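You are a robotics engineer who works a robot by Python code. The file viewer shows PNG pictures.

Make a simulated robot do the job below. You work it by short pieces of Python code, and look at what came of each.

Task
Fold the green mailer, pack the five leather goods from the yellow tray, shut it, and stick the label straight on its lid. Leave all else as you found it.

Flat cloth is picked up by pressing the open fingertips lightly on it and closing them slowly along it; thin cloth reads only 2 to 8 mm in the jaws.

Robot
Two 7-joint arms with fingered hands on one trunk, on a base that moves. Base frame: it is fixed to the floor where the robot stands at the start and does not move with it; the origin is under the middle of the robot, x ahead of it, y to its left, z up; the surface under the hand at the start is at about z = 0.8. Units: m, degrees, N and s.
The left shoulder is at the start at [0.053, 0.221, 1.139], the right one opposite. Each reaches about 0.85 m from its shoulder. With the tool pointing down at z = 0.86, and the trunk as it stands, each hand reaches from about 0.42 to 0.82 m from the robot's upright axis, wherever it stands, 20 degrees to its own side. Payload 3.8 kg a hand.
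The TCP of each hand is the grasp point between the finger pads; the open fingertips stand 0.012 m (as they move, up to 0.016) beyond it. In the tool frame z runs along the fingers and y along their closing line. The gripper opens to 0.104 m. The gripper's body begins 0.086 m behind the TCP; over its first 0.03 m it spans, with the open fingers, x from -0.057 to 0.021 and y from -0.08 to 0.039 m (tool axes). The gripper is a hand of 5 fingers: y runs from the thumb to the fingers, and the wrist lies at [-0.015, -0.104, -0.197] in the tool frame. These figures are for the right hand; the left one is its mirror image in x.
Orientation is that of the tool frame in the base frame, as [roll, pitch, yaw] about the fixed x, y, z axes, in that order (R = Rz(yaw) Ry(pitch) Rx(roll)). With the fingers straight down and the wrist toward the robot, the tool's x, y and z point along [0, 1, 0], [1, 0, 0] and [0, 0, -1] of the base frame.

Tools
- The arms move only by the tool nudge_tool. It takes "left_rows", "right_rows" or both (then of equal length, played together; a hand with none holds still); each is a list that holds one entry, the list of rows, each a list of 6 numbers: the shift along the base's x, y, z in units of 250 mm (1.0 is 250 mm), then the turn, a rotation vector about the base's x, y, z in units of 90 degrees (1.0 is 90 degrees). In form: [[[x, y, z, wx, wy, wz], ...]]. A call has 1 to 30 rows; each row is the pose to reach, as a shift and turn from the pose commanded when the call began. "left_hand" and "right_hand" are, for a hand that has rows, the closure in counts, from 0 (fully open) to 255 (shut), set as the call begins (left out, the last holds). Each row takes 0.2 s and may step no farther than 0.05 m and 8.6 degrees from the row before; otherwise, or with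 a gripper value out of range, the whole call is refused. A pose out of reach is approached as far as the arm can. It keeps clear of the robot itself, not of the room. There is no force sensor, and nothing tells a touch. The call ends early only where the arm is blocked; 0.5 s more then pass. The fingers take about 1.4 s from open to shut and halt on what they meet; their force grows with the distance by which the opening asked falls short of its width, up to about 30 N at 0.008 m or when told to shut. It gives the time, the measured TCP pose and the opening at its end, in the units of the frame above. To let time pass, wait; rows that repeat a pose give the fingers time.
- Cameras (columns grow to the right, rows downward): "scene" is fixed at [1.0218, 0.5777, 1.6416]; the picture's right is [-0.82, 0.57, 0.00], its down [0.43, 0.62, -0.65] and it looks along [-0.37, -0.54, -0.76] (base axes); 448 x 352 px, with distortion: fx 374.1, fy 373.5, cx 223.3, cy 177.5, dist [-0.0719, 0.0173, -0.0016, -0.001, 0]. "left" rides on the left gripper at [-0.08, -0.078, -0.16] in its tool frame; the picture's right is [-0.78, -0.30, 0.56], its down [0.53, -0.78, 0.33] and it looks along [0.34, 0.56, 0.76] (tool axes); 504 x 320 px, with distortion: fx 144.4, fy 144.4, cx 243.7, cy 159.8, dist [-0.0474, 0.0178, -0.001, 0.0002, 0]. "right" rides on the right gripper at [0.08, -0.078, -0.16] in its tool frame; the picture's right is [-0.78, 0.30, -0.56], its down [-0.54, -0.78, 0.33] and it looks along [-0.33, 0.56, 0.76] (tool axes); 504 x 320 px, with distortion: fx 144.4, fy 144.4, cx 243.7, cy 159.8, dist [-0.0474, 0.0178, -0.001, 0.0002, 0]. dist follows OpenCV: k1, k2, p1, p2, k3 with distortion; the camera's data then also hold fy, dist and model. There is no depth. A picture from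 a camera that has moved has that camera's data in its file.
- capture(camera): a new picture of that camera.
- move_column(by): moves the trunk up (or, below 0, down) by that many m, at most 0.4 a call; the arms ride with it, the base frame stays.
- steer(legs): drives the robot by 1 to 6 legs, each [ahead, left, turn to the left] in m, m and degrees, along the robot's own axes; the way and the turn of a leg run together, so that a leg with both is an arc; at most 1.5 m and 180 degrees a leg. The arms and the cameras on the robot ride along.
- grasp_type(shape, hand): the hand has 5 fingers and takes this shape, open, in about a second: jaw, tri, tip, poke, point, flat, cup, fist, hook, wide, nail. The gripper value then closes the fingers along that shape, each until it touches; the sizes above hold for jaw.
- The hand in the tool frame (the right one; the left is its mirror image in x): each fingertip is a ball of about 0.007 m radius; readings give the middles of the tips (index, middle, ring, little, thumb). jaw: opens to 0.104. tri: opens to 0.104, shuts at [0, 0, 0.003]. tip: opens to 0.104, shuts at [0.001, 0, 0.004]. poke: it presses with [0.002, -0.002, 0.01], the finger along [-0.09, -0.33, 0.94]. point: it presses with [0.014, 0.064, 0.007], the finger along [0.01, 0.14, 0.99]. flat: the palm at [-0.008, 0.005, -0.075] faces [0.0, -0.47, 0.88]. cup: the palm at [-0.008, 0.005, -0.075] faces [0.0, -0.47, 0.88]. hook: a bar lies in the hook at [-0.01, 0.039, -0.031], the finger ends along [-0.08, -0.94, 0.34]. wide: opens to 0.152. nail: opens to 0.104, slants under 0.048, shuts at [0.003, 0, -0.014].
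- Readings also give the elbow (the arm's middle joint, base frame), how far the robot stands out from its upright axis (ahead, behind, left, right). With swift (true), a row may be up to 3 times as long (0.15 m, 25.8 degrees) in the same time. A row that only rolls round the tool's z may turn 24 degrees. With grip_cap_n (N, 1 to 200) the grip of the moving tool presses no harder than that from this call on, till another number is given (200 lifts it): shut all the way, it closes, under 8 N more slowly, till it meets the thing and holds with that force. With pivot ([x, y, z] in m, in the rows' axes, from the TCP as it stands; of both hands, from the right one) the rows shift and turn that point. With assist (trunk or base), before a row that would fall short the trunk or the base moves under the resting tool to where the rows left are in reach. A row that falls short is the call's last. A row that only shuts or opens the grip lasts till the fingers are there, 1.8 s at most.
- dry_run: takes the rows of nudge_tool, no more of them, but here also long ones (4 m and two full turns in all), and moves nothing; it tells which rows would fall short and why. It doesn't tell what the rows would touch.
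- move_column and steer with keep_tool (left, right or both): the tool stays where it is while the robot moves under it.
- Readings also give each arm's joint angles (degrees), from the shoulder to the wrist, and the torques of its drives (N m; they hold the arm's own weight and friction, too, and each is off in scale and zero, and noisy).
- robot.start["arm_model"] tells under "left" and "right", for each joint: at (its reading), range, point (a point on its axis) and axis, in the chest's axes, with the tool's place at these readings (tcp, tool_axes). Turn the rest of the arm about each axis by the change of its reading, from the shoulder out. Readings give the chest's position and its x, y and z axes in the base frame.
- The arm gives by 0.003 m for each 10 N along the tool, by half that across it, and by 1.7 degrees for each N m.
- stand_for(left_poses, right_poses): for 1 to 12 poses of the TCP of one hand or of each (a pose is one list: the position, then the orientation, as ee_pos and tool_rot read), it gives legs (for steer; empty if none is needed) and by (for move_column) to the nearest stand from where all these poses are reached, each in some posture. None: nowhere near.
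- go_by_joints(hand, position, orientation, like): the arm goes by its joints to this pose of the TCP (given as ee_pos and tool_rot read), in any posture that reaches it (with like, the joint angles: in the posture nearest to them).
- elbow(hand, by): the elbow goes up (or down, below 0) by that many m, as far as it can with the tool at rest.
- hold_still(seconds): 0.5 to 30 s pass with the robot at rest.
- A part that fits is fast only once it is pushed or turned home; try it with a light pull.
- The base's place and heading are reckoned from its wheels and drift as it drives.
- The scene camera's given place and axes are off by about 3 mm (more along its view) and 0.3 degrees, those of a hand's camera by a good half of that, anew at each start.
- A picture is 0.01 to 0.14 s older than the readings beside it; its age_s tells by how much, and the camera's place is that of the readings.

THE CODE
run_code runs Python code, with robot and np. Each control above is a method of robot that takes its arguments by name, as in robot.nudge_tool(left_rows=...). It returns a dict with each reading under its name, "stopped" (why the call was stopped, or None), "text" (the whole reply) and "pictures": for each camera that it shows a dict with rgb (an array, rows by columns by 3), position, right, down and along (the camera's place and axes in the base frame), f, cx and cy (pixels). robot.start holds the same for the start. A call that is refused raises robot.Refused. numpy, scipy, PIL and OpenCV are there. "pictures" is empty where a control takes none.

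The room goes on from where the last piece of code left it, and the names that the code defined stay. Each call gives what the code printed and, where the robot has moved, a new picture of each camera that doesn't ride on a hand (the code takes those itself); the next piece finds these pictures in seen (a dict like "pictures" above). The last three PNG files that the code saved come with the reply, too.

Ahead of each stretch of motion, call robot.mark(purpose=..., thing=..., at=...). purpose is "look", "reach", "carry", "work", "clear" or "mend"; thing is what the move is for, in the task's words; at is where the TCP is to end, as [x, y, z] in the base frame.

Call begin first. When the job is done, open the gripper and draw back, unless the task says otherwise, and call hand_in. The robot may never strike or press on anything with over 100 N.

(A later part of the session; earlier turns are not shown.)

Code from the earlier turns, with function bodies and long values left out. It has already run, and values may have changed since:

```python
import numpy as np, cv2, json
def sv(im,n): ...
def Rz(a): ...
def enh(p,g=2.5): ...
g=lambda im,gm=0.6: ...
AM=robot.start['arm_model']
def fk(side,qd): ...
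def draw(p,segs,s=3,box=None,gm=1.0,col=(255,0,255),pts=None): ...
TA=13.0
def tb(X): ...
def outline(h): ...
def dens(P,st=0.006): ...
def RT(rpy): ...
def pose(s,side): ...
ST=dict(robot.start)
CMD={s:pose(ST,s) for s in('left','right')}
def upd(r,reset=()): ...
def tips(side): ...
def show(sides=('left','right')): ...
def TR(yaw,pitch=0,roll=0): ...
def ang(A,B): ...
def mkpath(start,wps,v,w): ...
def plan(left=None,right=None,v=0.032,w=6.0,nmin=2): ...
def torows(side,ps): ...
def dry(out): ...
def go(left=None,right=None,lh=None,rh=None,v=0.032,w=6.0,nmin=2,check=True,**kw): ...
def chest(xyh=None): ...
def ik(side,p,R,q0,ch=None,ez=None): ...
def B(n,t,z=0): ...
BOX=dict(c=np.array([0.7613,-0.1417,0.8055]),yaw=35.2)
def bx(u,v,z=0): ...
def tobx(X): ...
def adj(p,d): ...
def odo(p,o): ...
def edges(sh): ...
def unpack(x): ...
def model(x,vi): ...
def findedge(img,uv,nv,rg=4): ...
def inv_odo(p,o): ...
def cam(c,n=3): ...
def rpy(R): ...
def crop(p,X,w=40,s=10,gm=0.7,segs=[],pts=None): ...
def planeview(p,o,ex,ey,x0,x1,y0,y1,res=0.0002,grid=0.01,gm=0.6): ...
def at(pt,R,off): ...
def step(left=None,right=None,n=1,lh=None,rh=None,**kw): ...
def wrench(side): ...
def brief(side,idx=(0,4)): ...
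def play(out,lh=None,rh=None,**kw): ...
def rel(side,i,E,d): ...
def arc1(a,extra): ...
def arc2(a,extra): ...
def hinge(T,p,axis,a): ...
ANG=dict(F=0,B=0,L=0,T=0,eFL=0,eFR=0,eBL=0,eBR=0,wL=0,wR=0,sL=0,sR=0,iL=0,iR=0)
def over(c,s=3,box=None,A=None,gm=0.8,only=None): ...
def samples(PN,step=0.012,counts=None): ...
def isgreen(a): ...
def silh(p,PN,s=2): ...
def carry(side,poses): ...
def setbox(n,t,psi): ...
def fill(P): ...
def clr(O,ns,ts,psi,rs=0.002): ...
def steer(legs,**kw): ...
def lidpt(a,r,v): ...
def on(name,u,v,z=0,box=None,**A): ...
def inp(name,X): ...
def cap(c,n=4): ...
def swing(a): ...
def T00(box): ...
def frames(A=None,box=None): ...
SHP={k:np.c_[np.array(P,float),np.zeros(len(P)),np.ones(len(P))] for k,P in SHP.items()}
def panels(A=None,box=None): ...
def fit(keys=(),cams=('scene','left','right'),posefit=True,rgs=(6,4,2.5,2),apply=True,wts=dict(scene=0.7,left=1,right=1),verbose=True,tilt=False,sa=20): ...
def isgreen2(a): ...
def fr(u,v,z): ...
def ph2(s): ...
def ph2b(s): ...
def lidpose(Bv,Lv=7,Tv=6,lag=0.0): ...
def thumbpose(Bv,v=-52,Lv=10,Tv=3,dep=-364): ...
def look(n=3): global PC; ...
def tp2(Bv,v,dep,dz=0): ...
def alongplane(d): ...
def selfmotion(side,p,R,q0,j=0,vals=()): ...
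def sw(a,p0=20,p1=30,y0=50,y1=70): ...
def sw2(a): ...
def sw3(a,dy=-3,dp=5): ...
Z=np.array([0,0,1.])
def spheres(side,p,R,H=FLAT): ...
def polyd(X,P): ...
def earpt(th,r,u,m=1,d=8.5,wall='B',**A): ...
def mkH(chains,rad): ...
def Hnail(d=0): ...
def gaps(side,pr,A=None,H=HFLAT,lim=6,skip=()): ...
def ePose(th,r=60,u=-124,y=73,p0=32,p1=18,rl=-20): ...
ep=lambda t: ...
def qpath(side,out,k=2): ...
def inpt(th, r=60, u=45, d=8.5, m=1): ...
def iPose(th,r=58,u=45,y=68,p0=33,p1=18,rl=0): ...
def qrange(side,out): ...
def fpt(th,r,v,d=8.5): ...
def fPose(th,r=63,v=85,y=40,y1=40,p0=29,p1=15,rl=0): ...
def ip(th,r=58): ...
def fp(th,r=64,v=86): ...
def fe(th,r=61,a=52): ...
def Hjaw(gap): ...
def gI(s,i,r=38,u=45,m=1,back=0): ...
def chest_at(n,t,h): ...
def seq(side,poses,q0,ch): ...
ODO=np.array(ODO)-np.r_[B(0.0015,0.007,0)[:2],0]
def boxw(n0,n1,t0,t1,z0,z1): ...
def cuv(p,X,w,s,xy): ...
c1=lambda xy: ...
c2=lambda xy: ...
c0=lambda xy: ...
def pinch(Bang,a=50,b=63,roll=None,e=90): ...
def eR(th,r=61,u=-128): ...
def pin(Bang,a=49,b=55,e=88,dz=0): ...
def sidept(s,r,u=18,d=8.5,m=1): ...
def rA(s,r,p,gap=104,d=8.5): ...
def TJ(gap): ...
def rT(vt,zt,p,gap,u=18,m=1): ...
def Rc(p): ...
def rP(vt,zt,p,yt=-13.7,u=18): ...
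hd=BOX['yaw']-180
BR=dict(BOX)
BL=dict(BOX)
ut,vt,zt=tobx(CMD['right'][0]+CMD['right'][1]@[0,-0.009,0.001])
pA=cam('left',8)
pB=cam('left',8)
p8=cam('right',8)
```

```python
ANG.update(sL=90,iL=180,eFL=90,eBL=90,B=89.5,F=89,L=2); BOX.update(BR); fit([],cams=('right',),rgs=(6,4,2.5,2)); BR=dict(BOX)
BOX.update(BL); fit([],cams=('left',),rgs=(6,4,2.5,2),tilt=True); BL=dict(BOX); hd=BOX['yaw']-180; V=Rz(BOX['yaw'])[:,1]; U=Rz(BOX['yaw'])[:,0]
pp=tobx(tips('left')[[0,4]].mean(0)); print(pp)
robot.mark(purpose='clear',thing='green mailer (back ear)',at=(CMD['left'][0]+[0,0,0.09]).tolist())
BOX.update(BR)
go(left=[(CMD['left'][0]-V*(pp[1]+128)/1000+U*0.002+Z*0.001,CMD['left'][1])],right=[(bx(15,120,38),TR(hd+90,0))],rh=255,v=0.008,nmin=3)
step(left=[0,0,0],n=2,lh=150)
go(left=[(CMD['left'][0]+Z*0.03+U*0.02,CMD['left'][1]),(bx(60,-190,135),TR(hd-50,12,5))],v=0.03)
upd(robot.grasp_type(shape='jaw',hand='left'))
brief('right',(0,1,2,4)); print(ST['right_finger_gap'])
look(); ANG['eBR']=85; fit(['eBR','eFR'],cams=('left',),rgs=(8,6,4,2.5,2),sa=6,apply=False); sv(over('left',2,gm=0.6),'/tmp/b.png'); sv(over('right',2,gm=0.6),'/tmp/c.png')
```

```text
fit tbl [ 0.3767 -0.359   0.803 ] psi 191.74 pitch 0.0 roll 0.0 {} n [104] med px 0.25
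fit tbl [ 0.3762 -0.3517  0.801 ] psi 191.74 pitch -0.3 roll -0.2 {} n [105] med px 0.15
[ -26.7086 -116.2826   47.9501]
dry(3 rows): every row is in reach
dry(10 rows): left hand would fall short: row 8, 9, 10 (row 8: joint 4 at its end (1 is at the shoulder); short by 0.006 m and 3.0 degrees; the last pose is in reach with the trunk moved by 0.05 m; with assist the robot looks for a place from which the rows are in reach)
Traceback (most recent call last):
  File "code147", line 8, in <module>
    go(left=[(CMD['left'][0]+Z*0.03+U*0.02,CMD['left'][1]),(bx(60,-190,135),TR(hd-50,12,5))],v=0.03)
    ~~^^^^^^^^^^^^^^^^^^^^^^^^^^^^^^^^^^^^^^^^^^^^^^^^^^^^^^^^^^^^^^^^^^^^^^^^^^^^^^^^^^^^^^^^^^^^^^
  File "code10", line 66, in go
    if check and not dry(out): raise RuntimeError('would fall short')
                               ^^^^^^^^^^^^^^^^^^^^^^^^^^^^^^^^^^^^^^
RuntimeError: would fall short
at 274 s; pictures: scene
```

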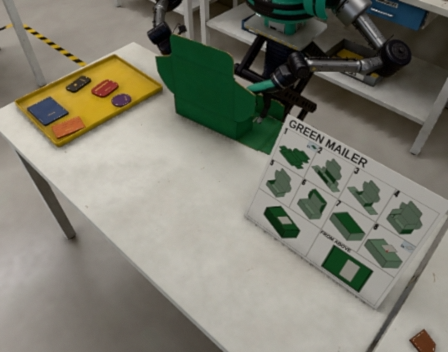

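```python
Bsave=dict(BOX); setbox(0.365,-0.43,200); hd=BOX['yaw']-180; ANG.update(eBR=85)
TJL=TJ
def feR(th,r=61,a=50):
    f=np.clip(th/155,0,1); return at(earpt(th,r,82+a,m=-1,wall='F'),TR(hd-15-55*f,18-14*f,0),TJ(46))
def flap1(s,i=0,r=60,u=52):
    p_=on('iR',u,-(207.5+r),-7,sR=max(s,0),iR=i)+(Z*s*0.002 if s<0 else 0); return at(p_,TR(hd-88,np.interp(s+i,[0,90,180],[45,38,22])),TJ(46))
LP=dict(ear=[feR(t) for t in(-15,30,90,155)],flap=[flap1(-3),flap1(30),flap1(60),flap1(90),flap1(90,50),flap1(90,90)],roll=[rT(215,55,55,46,m=-1),rT(131,58,58,46,m=-1),rT(129,50,20,46,m=-1),rT(129,38,0,8,m=-1)])
RP=dict(wall=[(bx(15,120,38),TR(hd+90,0))],base=[(bx(10,52,10),TR(hd+72,0))])
for n_,t_,h_ in((-0.20,-0.456,13),(-0.19,-0.50,23),(-0.17,-0.52,33),(-0.20,-0.54,33)):
    ch=chest_at(n_,t_,h_); print(n_,t_,h_)
    for sd,D_ in(('left',LP),('right',RP)):
        for nm,P_ in D_.items():
            Q,e=seq(sd,P_,[20,30,-20,100,60,-70,-40] if sd=='left' else ST['right_joint angles'],ch); print('   ',nm,Q.min(0).round(0),Q.max(0).round(0),round(e,1))
for nm,P_ in LP.items(): print(nm,[gaps('left',p_,H=Hjaw(46),lim=25,skip=[k for k in SHP if k not in('wR','L','B')]) for p_ in P_])
BOX.update(Bsave); print(np.array(AM['left']['range']).T)
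```

```text
-0.2 -0.456 13
    ear [ -8.   2. -16. 108. -19. -89. -23.] [ 30.   9.  -7. 143.  32. -73.  16.] 0.0
    flap [  3.  19. -17.  95.  66. -85. -83.] [ 31.  26.  20. 116. 104. -75. -36.] 0.0
    roll [ 14.  10. -15.  92.  56. -93. -78.] [ 35.  21.  18. 102. 106. -80. -42.] 0.0
    wall [ 78.  18. -63.  45.  99. -89. -89.] [ 78.  18. -63.  45.  99. -89. -89.] 0.0
    base [ 71.  22. -65.  63.  93. -71. -62.] [ 71.  22. -65.  63.  93. -71. -62.] 0.0
-0.19 -0.5 23
    ear [ -2.   5. -22. 102.  -9. -88. -27.] [ 35.   9. -11. 139.  37. -73.  12.] 0.0
    flap [ 16.  14. -21.  84.  69. -91. -85.] [ 37.  24.  11. 107. 102. -79. -43.] 0.0
    roll [ 26.   9. -22.  81.  59. -93. -80.] [ 42.  18.   9.  92. 106. -84. -48.] 0.0
    wall [ 71.  35. -60.  66. 100. -83. -76.] [ 71.  35. -60.  66. 100. -83. -76.] 0.0
    base [ 67.  35. -63.  78.  91. -66. -51.] [ 67.  35. -63.  78.  91. -66. -51.] 0.0
-0.17 -0.52 33
    ear [  9.   9. -37.  97.  -1. -81. -23.] [ 44.  22. -26. 135.  48. -71.  24.] 0.0
    flap [ 26.   8. -27.  76.  70. -94. -87.] [ 41.  20.   1. 100. 100. -81. -47.] 0.0
    roll [ 33.   5. -29.  72.  60. -95. -82.] [ 47.  12.   1.  86. 103. -88. -52.] 0.0
    wall [ 63.  53. -57.  84. 104. -76. -69.] [ 63.  53. -57.  84. 104. -76. -69.] 0.0
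    base [ 59.  50. -59.  93.  90. -61. -42.] [ 59.  50. -59.  93.  90. -61. -42.] 0.0
-0.2 -0.54 33
    ear [ 10.   2. -29.  89.   1. -84. -32.] [ 44.  12. -19. 129.  44. -72.  12.] 0.0
    flap [ 34.   6. -25.  64.  71. -96. -90.] [ 46.  19.   0.  91.  98. -82. -51.] 0.0
    roll [ 41.   4. -28.  59.  60. -97. -86.] [ 53.  12.   1.  75. 101. -88. -57.] 0.0
    wall [ 67.  46. -58.  74. 102. -79. -71.] [ 67.  46. -58.  74. 102. -79. -71.] 0.0
    base [ 64.  44. -61.  83.  91. -62. -45.] [ 64.  44. -61.  83.  91. -62. -45.] 0.0
ear [{}, {}, {}, {}]
flap [{}, {}, {}, {}, {}, {}]
roll [{}, {}, {}, {}]
[[ -66.  -23. -147.    2. -164. -115. -172.]
 [ 170.  147.  147.  144.  164.  115.  172.]]
at 274 s; pictures: none, as the robot has not moved
```

```python
hd=BOX['yaw']-180
go(left=[(CMD['left'][0]+Z*0.03+U*0.018,CMD['left'][1]),(bx(10,-150,140),TR(hd-80,5,15))],v=0.03)
c0=BOX['c'].copy(); y0=BOX['yaw']; c1=B(0.365,-0.43,0.803); y1=TA+200
p0,R0=CMD['right']; p0=p0+[0,0,-0.001]
def drag(f): Rr_=Rz((y1-y0)*f); return c0+(c1-c0)*f+Rr_@(p0-c0),Rr_@R0
robot.mark(purpose='carry',thing='green mailer',at=drag(1)[0].tolist())
go(right=[drag(.5),drag(1)],v=0.02)
setbox(0.365,-0.43,200)
steer([[-0.114,-0.042,12]],keep_tool='right')
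upd(robot.grasp_type(shape='jaw',hand='left'))
print(tb(np.r_[ST['robot x, y, heading'][:2],0]))
look(); fit([],cams=('right',),rgs=(12,8,6,4,2.5,2)); BR=dict(BOX); sv(over('right',2,gm=0.6),'/tmp/c.png'); fit([],cams=('scene',),rgs=(8,6,4,2.5,2),apply=False)
fit(['eBR','eFR','L'],cams=('left',),rgs=(8,6,4,2.5,2),sa=6); BL=dict(BOX); sv(over('left',2,gm=0.6),'/tmp/b.png')
```

```text
dry(5 rows): every row is in reach
dry(5 rows): every row is in reach
steer None [-0.0844, -0.54, 24.8] []
[-0.2036 -0.5072  0.    ]
fit tbl [ 0.3831 -0.4303  0.803 ] psi 191.13 pitch 0.0 roll 0.0 {} n [125] med px 0.72
fit tbl [ 0.382  -0.4219  0.803 ] psi 192.63 pitch 0.0 roll 0.0 {} n [81] med px 0.32
fit tbl [ 0.3772 -0.4232  0.803 ] psi 192.65 pitch 0.0 roll 0.0 {'eBR': '85.0±6.0', 'eFR': '-7.0±5.6', 'L': '-4.5±0.4'} n [99] med px 0.14
at 281 s; pictures: scene, c.png, b.png
```

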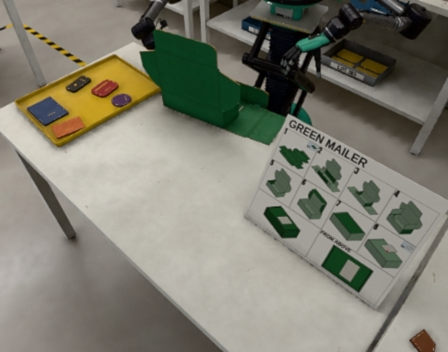

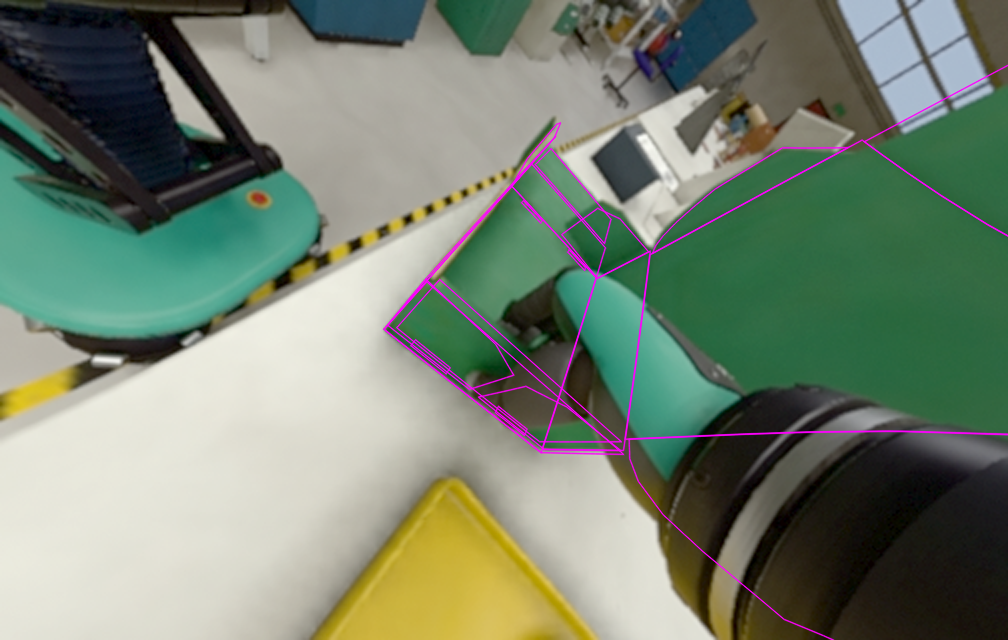

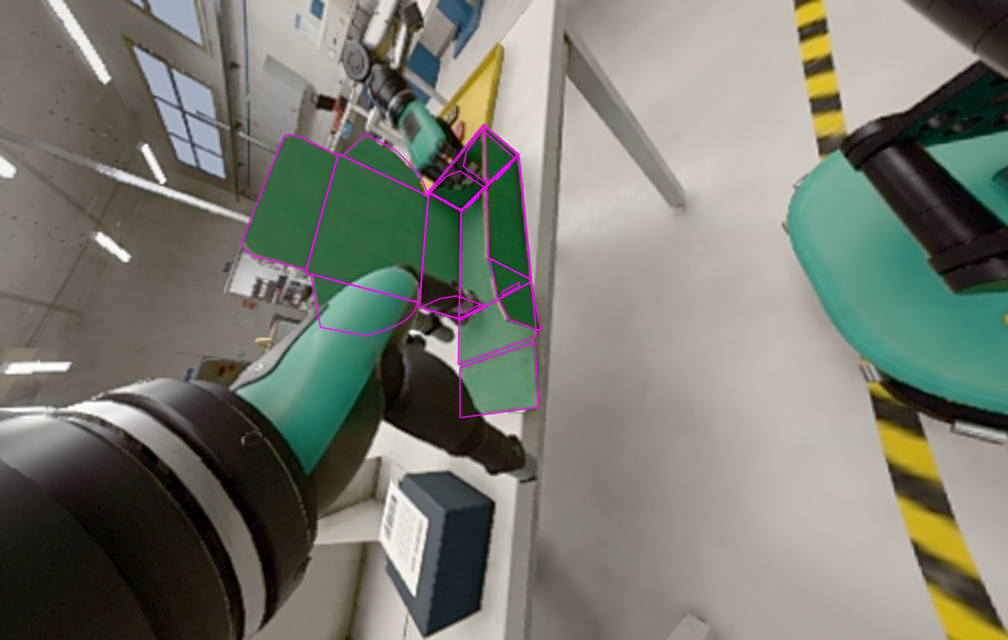

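```python
ODO=np.array(ODO)+np.r_[B(0.002,0.003,0)[:2],0]
BOX.update(BL); hd=BOX['yaw']-180; ANG['L']=-4
Rl=TR(hd-12,12); pv=bx(15,120,0)
def rot_about(P_,a): return pv+Rz(a)@(P_-pv)
FG=np.array([0.005,0.0305,0.004])
w=[at(bx(58,-100,112),Rl,FG)+(0.012,),at(bx(60,-97,60),Rl,FG)+(0.012,),at(bx(73,-97,60),Rl,FG)+(0.01,),at(rot_about(bx(74,-97,60),8),TR(hd-8,12),FG)+(0.01,)]
print([gaps('left',w_[:2],H=Hjaw(46),lim=8) for w_ in w[:3]])
out=plan(left=w); assert dry(out)
robot.mark(purpose='carry',thing='green mailer',at=w[-1][0].tolist())
play(out,lh=142)
BOX['c']=rot_about(BOX['c'],8); BOX['yaw']+=8
look(); fit(['L'],cams=('left',),rgs=(10,8,6,4,2.5,2),sa=6); BL=dict(BOX); sv(over('left',2,gm=0.6),'/tmp/b.png'); fit([],cams=('right',),rgs=(8,6,4,2.5,2)); BR=dict(BOX); sv(over('right',2,gm=0.6),'/tmp/c.png'); BOX.update(BL)
print(ST['left_finger_gap'],tobx(tips('left')).round(0).tolist(),tb(bx(52,-284)),tb(bx(43,-118)))
```

```text
[{}, {}, {'F': '0@i3.0', 'eFR': '7@r3.0'}]
dry(26 rows): every row is in reach
fit tbl [ 0.3577 -0.4337  0.803 ] psi 201.69 pitch 0.0 roll 0.0 {'L': '-2.9±1.2'} n [60] med px 0.14
fit tbl [ 0.3615 -0.4348  0.803 ] psi 201.58 pitch 0.0 roll 0.0 {} n [112] med px 0.19
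0.0466 [[72.0, -94.0, 60.0], [67.0, -110.0, 59.0], [62.0, -125.0, 63.0], [58.0, -141.0, 76.0], [128.0, -117.0, 46.0]] [ 0.2044 -0.1891  0.803 ] [ 0.2742 -0.34    0.803 ]
at 287 s; pictures: scene, b.png, c.png
```

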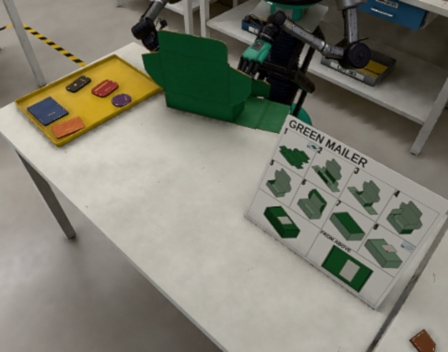

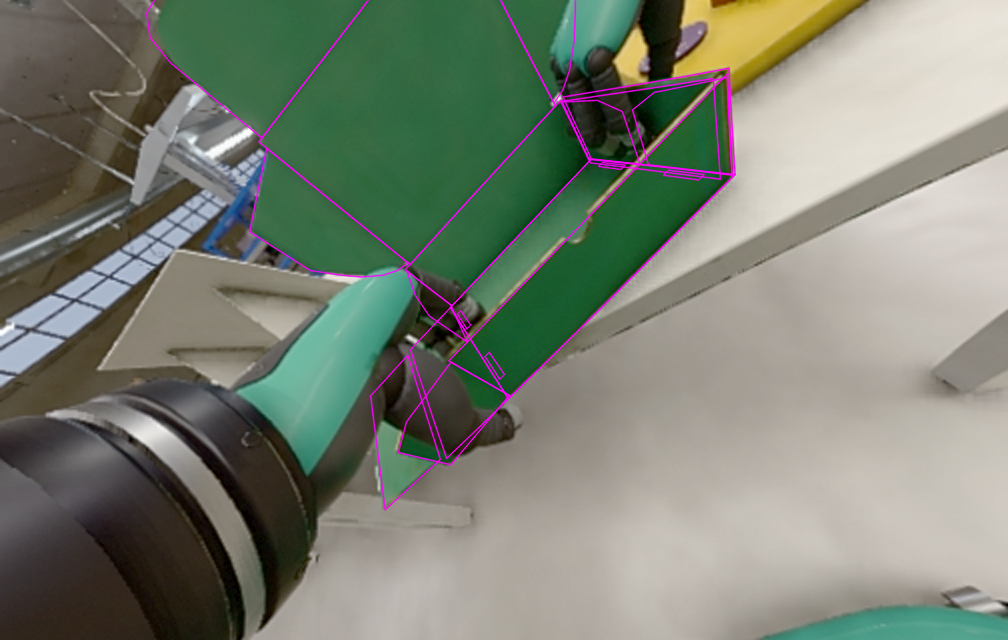

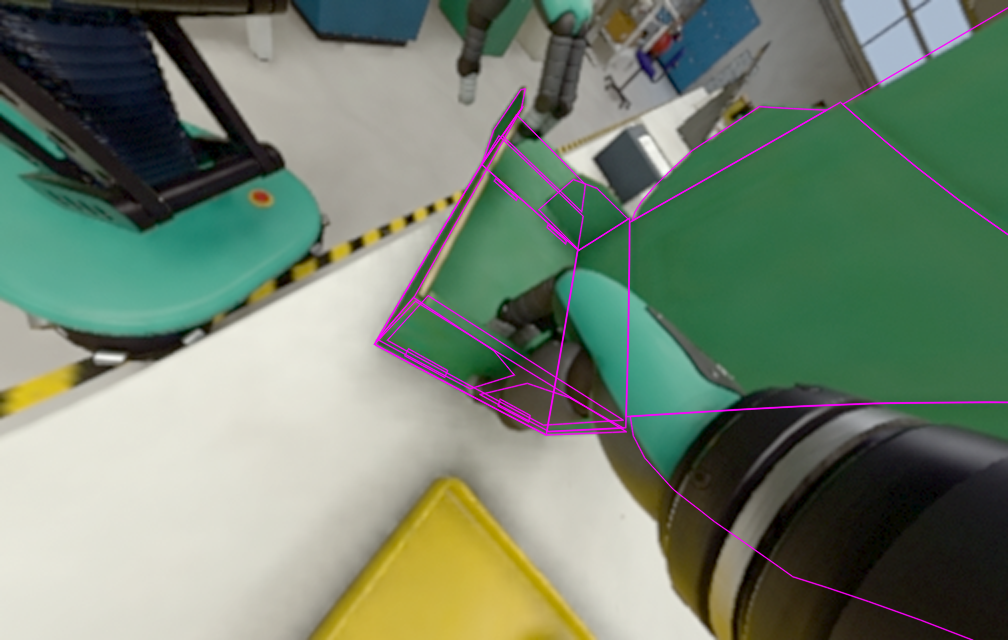

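```python
hd=BOX['yaw']-180
def feR(th,r=61,a=54):
    return at(earpt(th,r,82+a,m=-1,wall='F',d=8),TR(hd-np.interp(th,[0,45,90,155],[18,48,68,76]),np.interp(th,[0,90,155],[20,20,8])),TJ(46))
for t in (-16,0,20,45,70,90,110,135,155): print(t,gaps('left',feR(t),dict(eFR=max(t,-7)),H=Hjaw(46),lim=8))
w=[at(bx(108,-150,54),TR(hd-16,17),TJ(46))]+[feR(t) for t in(-14,10,35,60,85,110,135,156)]
print(gaps('left',w[0],H=Hjaw(46),lim=8))
out=plan(left=w,v=0.026); dry(out); print(qrange('left',out))
```

```text
-16 {}
0 {'eFR': '0@t3.0'}
20 {'eFR': '0@t3.0'}
45 {'eFR': '0@t3.0'}
70 {'eFR': '0@t3.0', 'eBR': '7@r3.0'}
90 {'eFR': '0@t3.0'}
110 {'eFR': '0@t3.0'}
135 {'eFR': '1@t3.0'}
155 {'eFR': '0@t2.5'}
{}
dry(15 rows): every row is in reach
min [ 21.  32. -56. 100.  -1. -85. -18.] max [ 58.  54. -37. 138.  72. -42.  52.] step 11 err 0.0
at 287 s; pictures: scene
```

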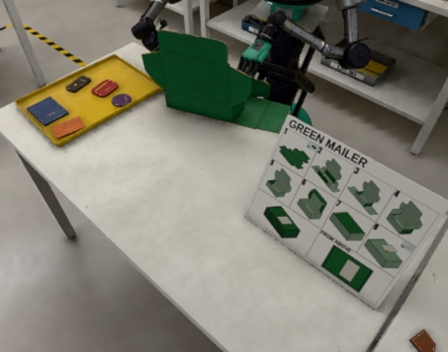

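```python
robot.mark(purpose='work',thing='green mailer (front ear)',at=feR(156)[0].tolist())
step(right=[0,0,-0.012],n=2); brief('right')
go(left=w[:5],v=0.026)
look(); ANG['eFR']=60; fit([],cams=('right',),rgs=(8,6,4,2.5,2)); dB=BOX['c']-BR['c']; dy=BOX['yaw']-BR['yaw']; print(dB*1000,dy)
assert np.linalg.norm(dB)<0.006 and abs(dy)<2
BR=dict(BOX); BOX.update(BL); BOX['c']=BOX['c']+dB; BOX['yaw']+=dy; BL=dict(BOX)
go(left=[feR(t) for t in(85,110,135,156)],v=0.026)
go(left=[feR(130),feR(105),feR(84,a=58),at(earpt(72,66,82+92,m=-1,wall='F'),TR(hd-72,22),TJ(46))],v=0.03)
ANG['eFR']=80; look(); fit(['eFR','eBR'],cams=('left',),rgs=(8,6,4,2.5,2),sa=8); BL=dict(BOX); sv(over('left',2,gm=0.6),'/tmp/b.png'); fit([],cams=('right',),rgs=(8,6,4,2.5,2)); BR=dict(BOX); sv(over('right',2,gm=0.6),'/tmp/c.png')
```

```text
right z 0.8392 err [ 0.2 -0.2 11.2] deg 0.6 F [ 5.1 -0.9  7. ] tips [[8.1, 9.1, 3.8], [-1.7, -7.9, 3.1]]
dry(10 rows): every row is in reach
fit tbl [ 0.363  -0.4334  0.803 ] psi 200.93 pitch 0.0 roll 0.0 {} n [101] med px 0.23
[1.1463 1.791  0.    ] -0.6546098617330358
dry(6 rows): every row is in reach
dry(6 rows): every row is in reach
fit tbl [ 0.3611 -0.4285  0.803 ] psi 201.03 pitch 0.0 roll 0.0 {'eFR': '80.0±8.0', 'eBR': '85.0±8.0'} n [96] med px 0.24
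fit tbl [ 0.3635 -0.4329  0.803 ] psi 200.68 pitch 0.0 roll 0.0 {} n [114] med px 0.22
at 294 s; pictures: scene, b.png, c.png
```

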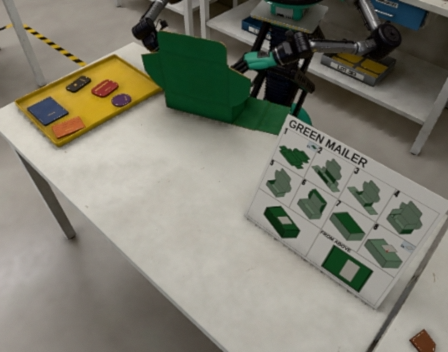

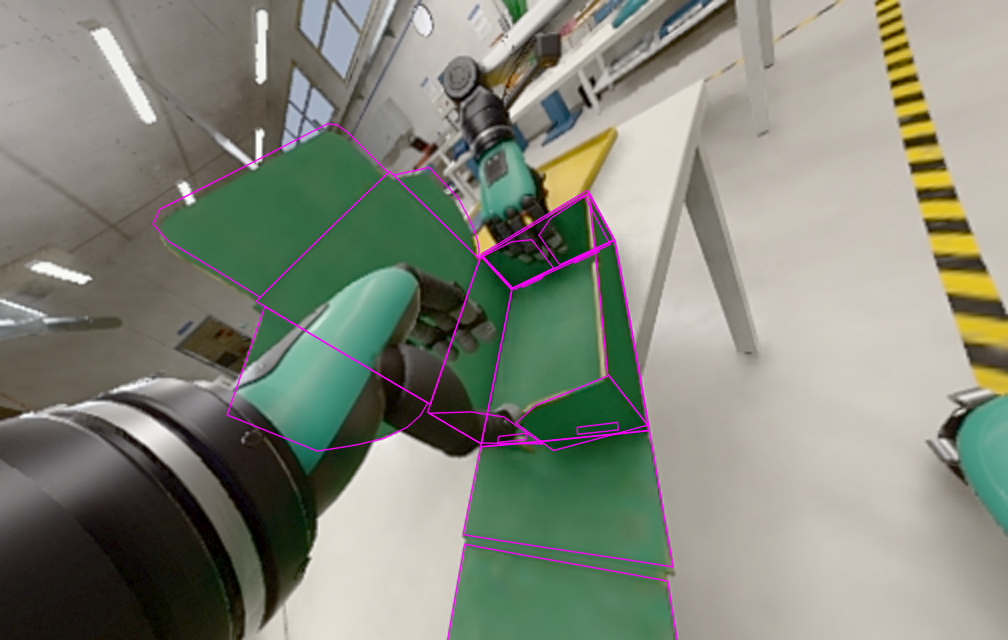

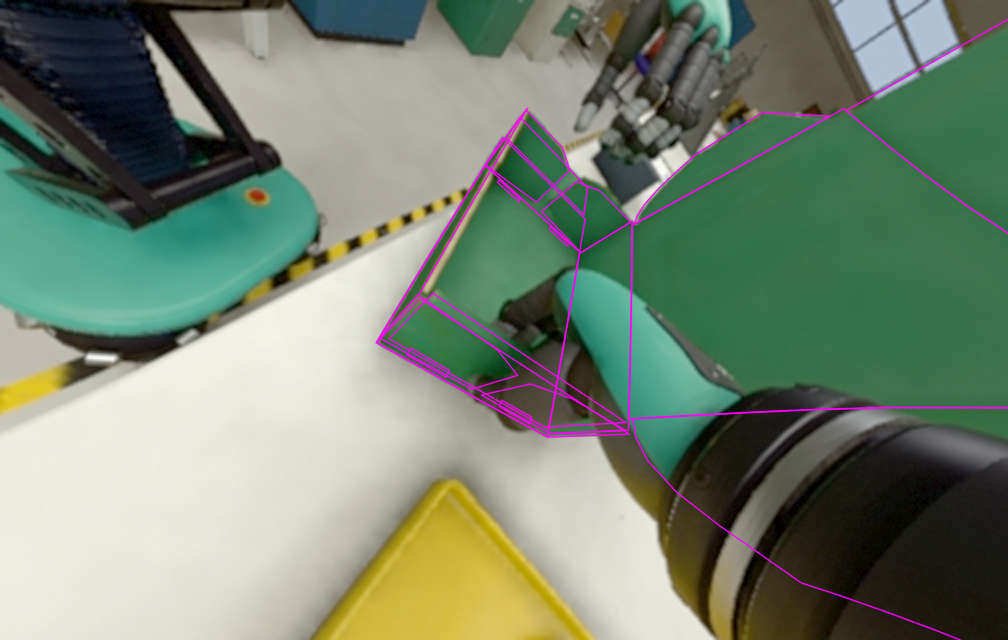

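```python
BOX.update(BR); hd=BOX['yaw']-180; Rr=TR(hd+90,0); fg=np.array([-0.004,0.032,0.004])
r1=[(CMD['right'][0]+Z*0.012,CMD['right'][1],0.005),(bx(14,120,70),Rr),(bx(12,128,106),Rr),at(bx(2,118.5,96),Rr,fg),at(bx(2,118.5,76),Rr,fg)+(0.007,)]
r2=[at(bx(2,116,104),Rr,fg),(bx(8,70,105),TR(hd+82,0)),(bx(8,50,45),TR(hd+78,0)),(bx(8,50,18),TR(hd+78,0)),(bx(8,50,1),TR(hd+78,0),0.008)]
print([gaps('right',w_[:2],H=Hjaw(50),lim=6) for w_ in r1[1:]+r2])
BOX.update(BL); hd=BOX['yaw']-180
def flap1(s,i=0,r=59,u=42,d=7):
    p_=on('iR',u,-(207.5+r),-d,sR=max(s,0),iR=i)+(Z*s*0.002 if s<0 else 0); return at(p_,TR(hd-86,np.interp(s+i,[0,90,180],[46,38,22])),TJ(46))
l1=[at(bx(30,-215,105),TR(hd-80,32),TJ(46)),at(bx(42,-308,45),TR(hd-86,44),TJ(46)),flap1(-2,r=96)]
l2=[flap1(-4,r=82),flap1(-4,r=60)]
print([gaps('left',w_[:2],H=Hjaw(46),lim=8) for w_ in l1+l2])
for s,i in((15,0),(40,0),(70,0),(90,0),(90,45),(90,90)): print(s,i,gaps('left',flap1(s,i),dict(sR=s,iR=i,eFR=90,eBR=90),H=Hjaw(46),lim=8))
o=plan(left=l1,right=r1,v=0.028); assert dry(o)
robot.mark(purpose='work',thing='green mailer (inner wall)',at=r1[-1][0].tolist())
play(o,rh=130); BOX.update(BR); brief('right',(0,1,2)); print(tobx(tips('right')).round(1).tolist())
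look(); sv(crop(PC['right'],bx(20,120,70),w=45,s=9),'/tmp/a.png')
robot.mark(purpose='reach',thing='green mailer (side flap)',at=l2[-1][0].tolist())
go(left=l2,right=r2,v=0.028); brief('right')
look(); fit([],cams=('right',),rgs=(8,6,4,2.5,2)); BR=dict(BOX); sv(over('right',2,gm=0.6),'/tmp/c.png'); BOX.update(BL); fit([],cams=('left',),rgs=(8,6,4,2.5,2)); BL=dict(BOX); sv(over('left',2,gm=0.6),'/tmp/b.png'); print(tobx(tips('left')[4]))
```

```text
[{}, {}, {}, {'eBL': '5@r3.0', 'sL': '-1@i3.0', 'iL': '-6@i3.0'}, {}, {}, {}, {}, {'base': '-6@r3.0', 'table': '-8@m3.0'}]
[{}, {}, {}, {}, {'iR': '-4@t2.2'}]
15 0 {'iR': '-7@t2.2'}
40 0 {'iR': '-1@t3.0'}
70 0 {'iR': '-1@t3.0'}
90 0 {'iR': '-1@t3.0'}
90 45 {'iR': '-0@t3.0'}
90 90 {'iR': '-0@t3.0'}
dry(10 rows): every row is in reach
right z 0.8911 err [0.9 1.7 8.1] deg 1.1 F [ 2.  -2.4 11.6] tips [[6.0, 32.2, 4.4], [-11.1, 31.8, 3.7], [-28.2, 32.9, 0.3]]
[[10.2, 117.3, 84.3], [-6.9, 117.7, 85.0], [-24.0, 116.7, 88.5], [-37.7, 115.0, 100.7], [4.3, 182.4, 84.7]]
dry(11 rows): every row is in reach
right z 0.8130 err [2.4 1.4 9. ] deg 0.4 F [ 3.  -3.4  8. ] tips [[6.5, 31.0, 3.7], [-0.8, -33.9, 2.9]]
fit tbl [ 0.3646 -0.4336  0.803 ] psi 200.89 pitch 0.0 roll 0.0 {} n [97] med px 0.16
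fit tbl [ 0.3485 -0.4001  0.803 ] psi 199.59 pitch 0.0 roll 0.0 {} n [76] med px 0.32
[  46.4034 -235.5168  -14.7409]
at 300 s; pictures: scene, a.png, c.png, b.png
```

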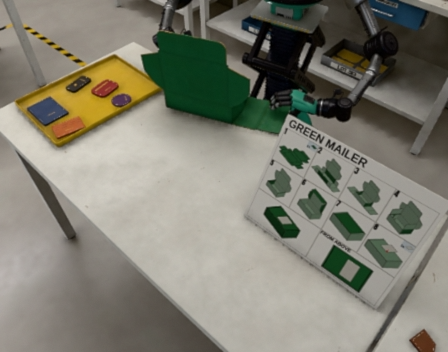

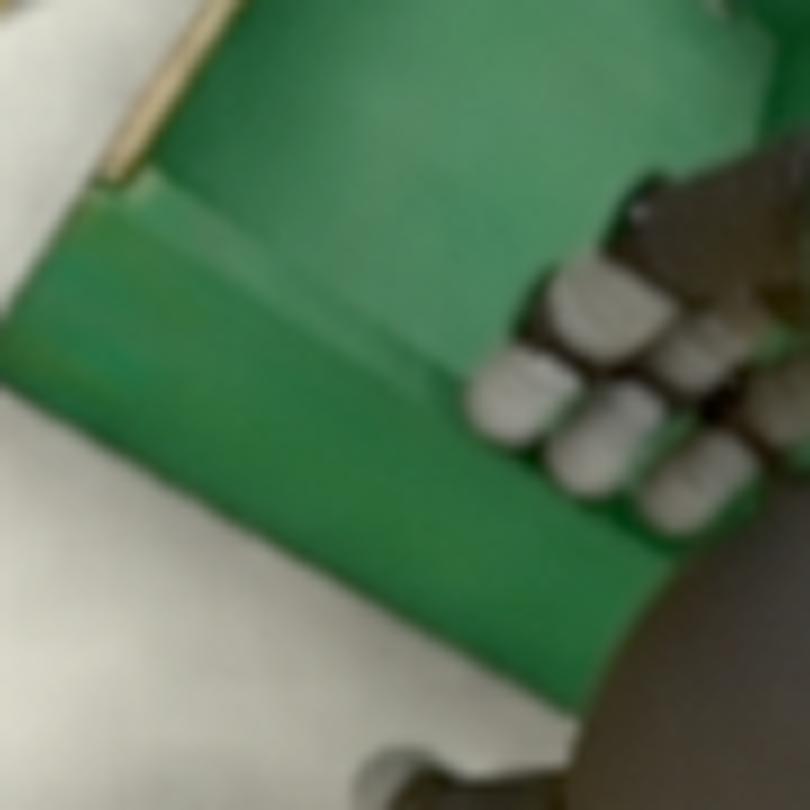

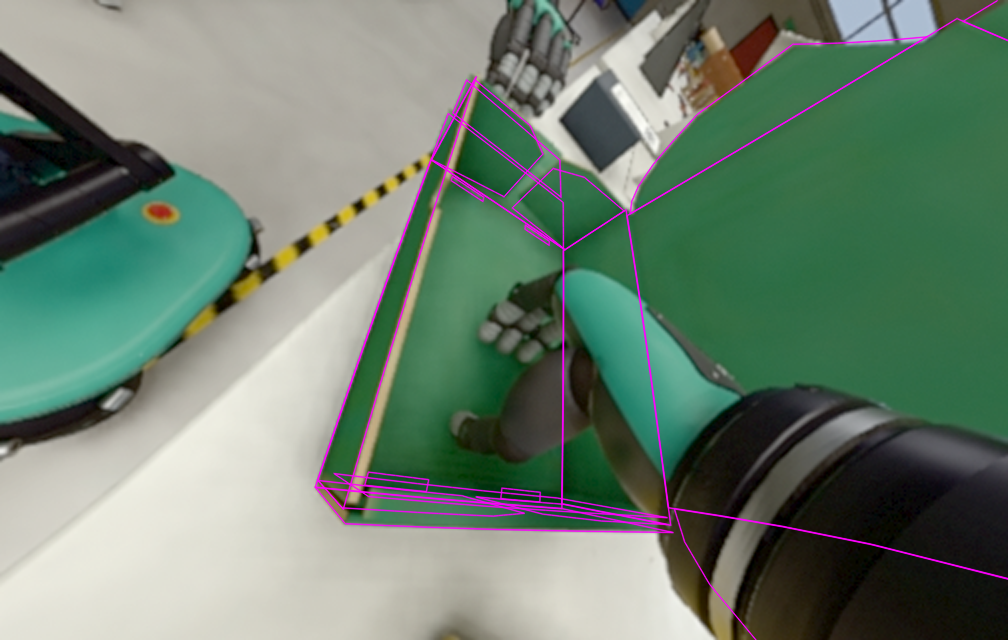

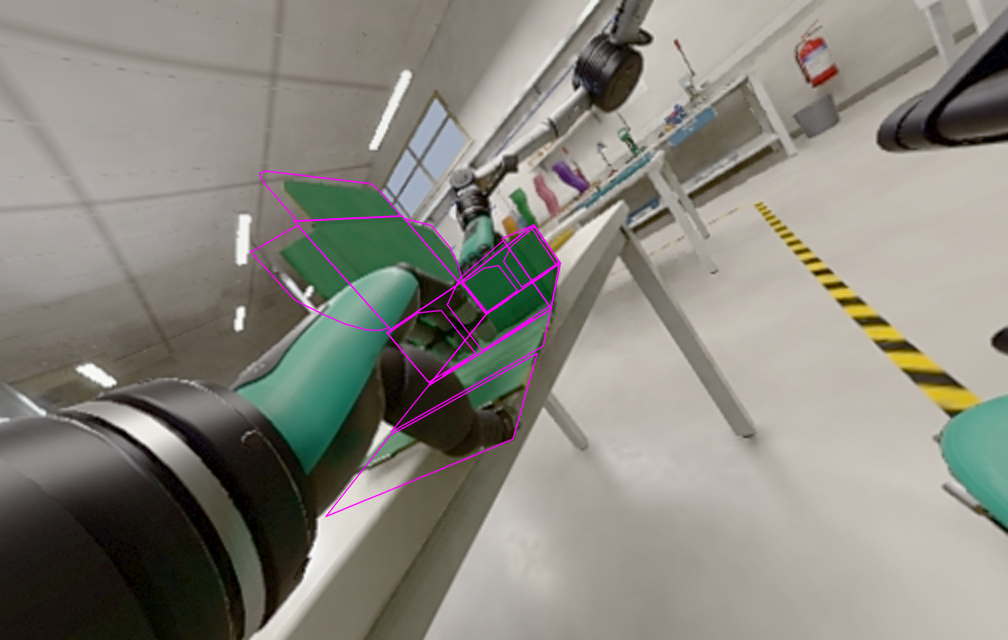

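```python
setbox(0.3622,-0.4292,201.1); BOX['pitch']=BOX['roll']=0; BOX['c'][2]=0.803; BL=dict(BOX); hd=BOX['yaw']-180; print(tobx(tips('left')[4]))
robot.mark(purpose='work',thing='green mailer (side wall)',at=flap1(90,85)[0].tolist())
go(left=[flap1(s,r=60) for s in(8,25,45,65,80)]+[flap1(90,4,r=60)],v=0.03)
ANG.update(sR=88,iR=5,eFR=90,eBR=90); look(); fit(['sR','iR'],cams=('right',),posefit=False,rgs=(6,4,2.5,2),sa=8,apply=False); brief('left',(0,4)); sv(over('left',3,box=(130,60,380,290),gm=0.6),'/tmp/b.png')
BOX.update(BR); sv(over('right',5,box=(190,10,350,150),gm=0.6),'/tmp/c.png'); BOX.update(BL)
```

```text
[  42.4602 -268.7535  -14.7409]
dry(9 rows): every row is in reach
fit tbl [ 0.3622 -0.4292  0.803 ] psi 201.10 pitch 0.0 roll 0.0 {'sR': '92.3±1.9', 'iR': '5.7±3.2'} n [64] med px 0.28
left z 0.9663 err [ 1.8  0.5 -1.2] deg 0.3 F [-11.1   8.8  21.8] tips [[-5.5, 30.2, 3.0], [0.4, -30.3, 2.6]]
at 303 s; pictures: scene, b.png, c.png
```

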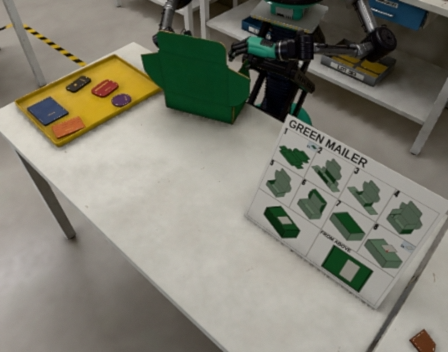

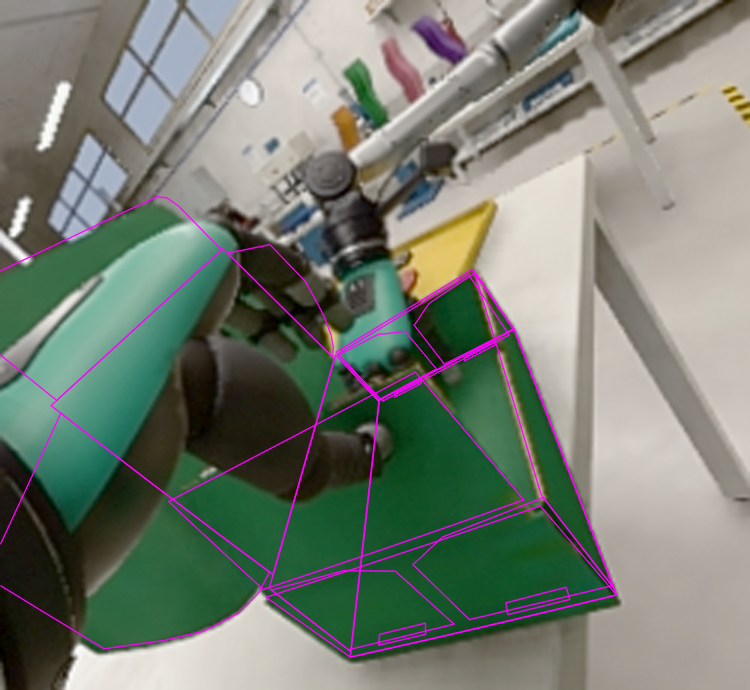

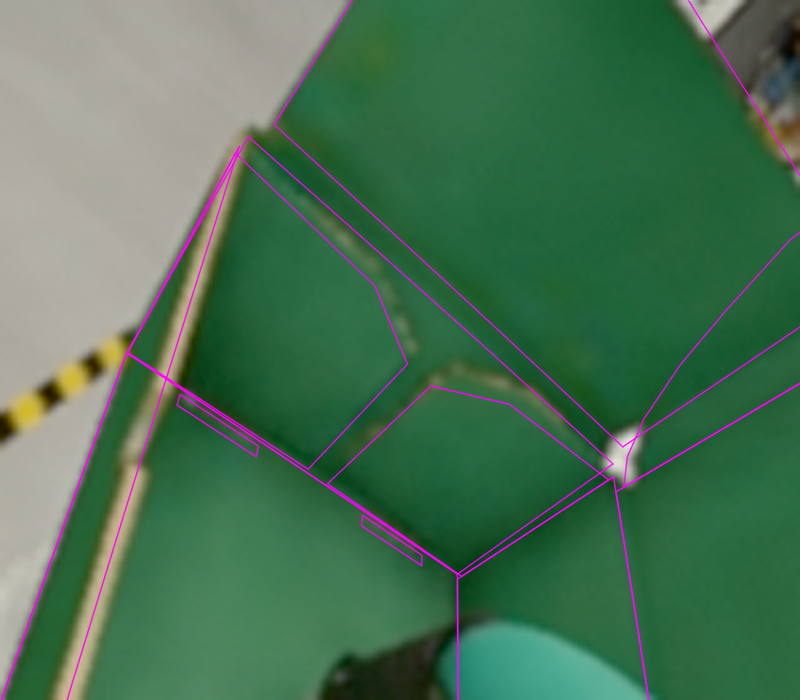

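```python
import inspect
look()
brief('left');brief('right')
from PIL import Image
for c in ['scene','left','right']:
    Image.fromarray(np.array(PC[c]['rgb']).astype(np.uint8)).resize((PC[c]['rgb'].shape[1]*2,PC[c]['rgb'].shape[0]*2),Image.BICUBIC).save('/tmp/v_%s.png'%c)
```

```text
left z 0.9663 err [ 1.8  0.5 -1.2] deg 0.3 F [-11.1   8.8  21.8] tips [[-5.5, 30.2, 3.0], [0.4, -30.3, 2.6]]
right z 0.8130 err [2.4 1.3 9. ] deg 0.5 F [ 2.3 -2.8  7.3] tips [[6.2, 33.1, 4.5], [0.9, -34.4, 2.2]]
at 303 s; pictures: v_scene.png, v_left.png, v_right.png
```

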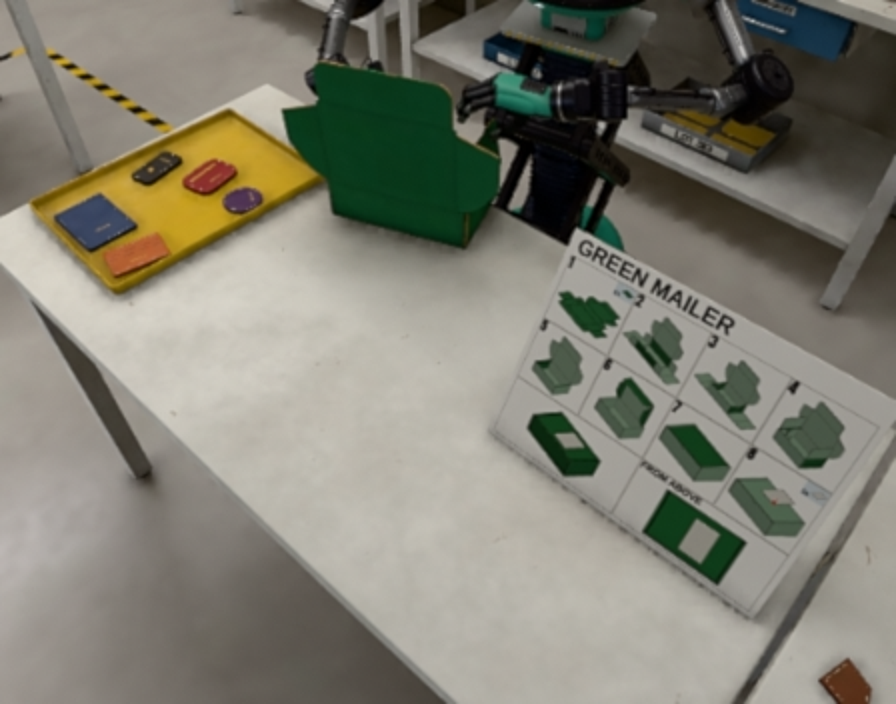

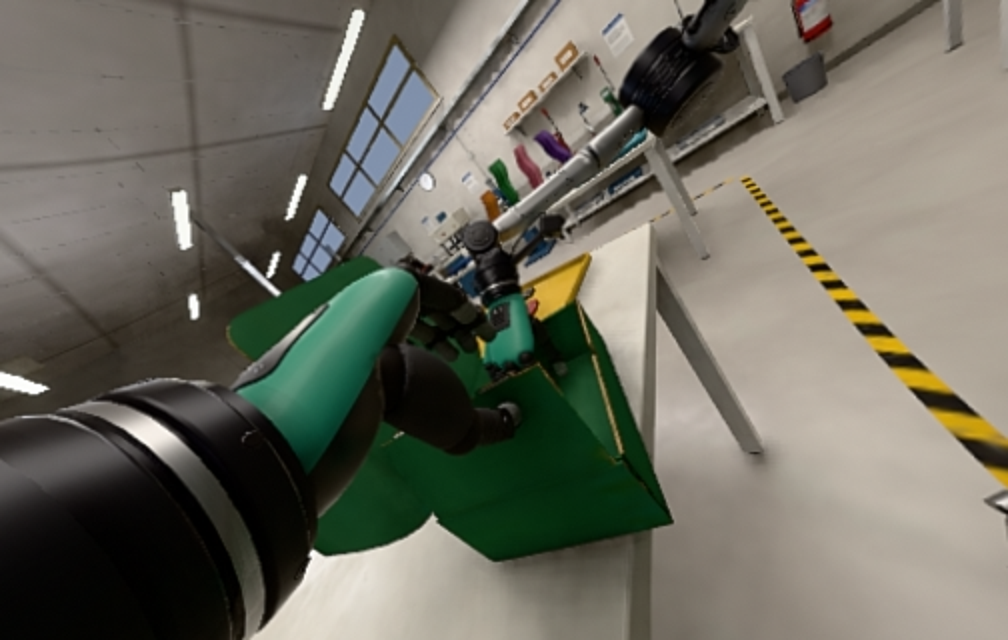

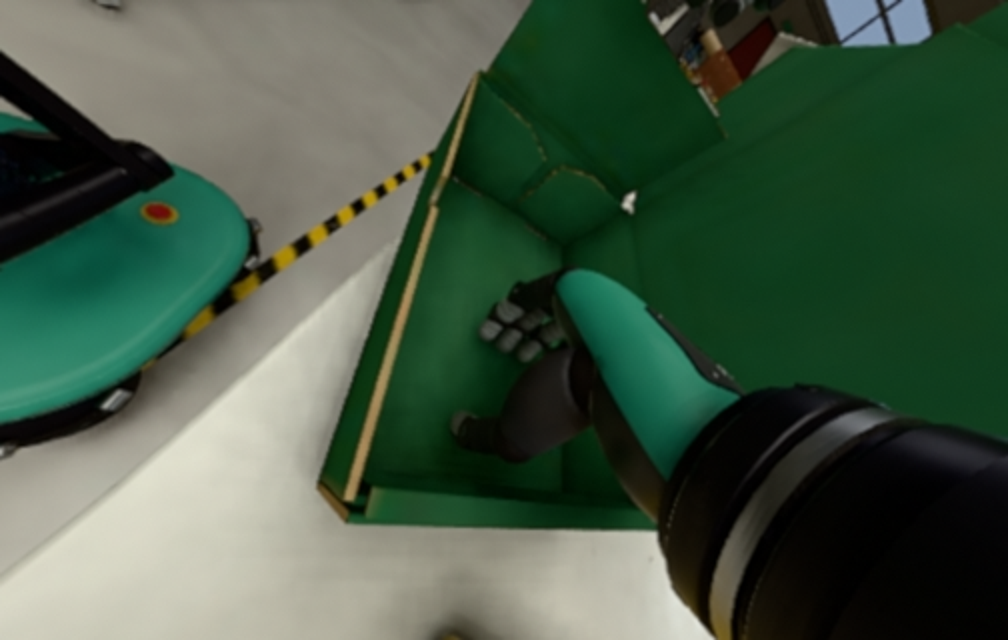

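```python
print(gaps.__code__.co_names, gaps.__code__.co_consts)
for i in (4,20,40,60,85):
    A=dict(ANG,sR=90,iR=i)
    pr=flap1(90,i,r=60)
    print(i,tobx(pr[0]).round(0),gaps('left',pr,A,H=Hjaw(46),lim=8))
print(tobx(CMD['left'][0]),tobx(pose(ST,'right')[0]))
sv(over('left',3,A=dict(ANG,sR=90,iR=4)),'/tmp/a.png'); sv(over('right',3,A=dict(ANG,sR=90,iR=4)),'/tmp/b.png')
```

```text
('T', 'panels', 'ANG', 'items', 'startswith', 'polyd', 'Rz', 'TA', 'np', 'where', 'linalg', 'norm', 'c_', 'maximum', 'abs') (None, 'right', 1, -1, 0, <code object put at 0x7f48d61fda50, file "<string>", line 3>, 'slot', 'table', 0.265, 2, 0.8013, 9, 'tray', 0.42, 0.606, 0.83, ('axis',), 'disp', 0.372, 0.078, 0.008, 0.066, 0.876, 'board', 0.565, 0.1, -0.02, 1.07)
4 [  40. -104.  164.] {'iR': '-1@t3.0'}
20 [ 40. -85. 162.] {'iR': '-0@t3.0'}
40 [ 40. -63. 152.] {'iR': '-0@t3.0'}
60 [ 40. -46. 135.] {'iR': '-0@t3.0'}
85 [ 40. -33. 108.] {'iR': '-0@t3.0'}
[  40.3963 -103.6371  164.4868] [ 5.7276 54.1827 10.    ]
at 303 s; pictures: a.png, b.png
```

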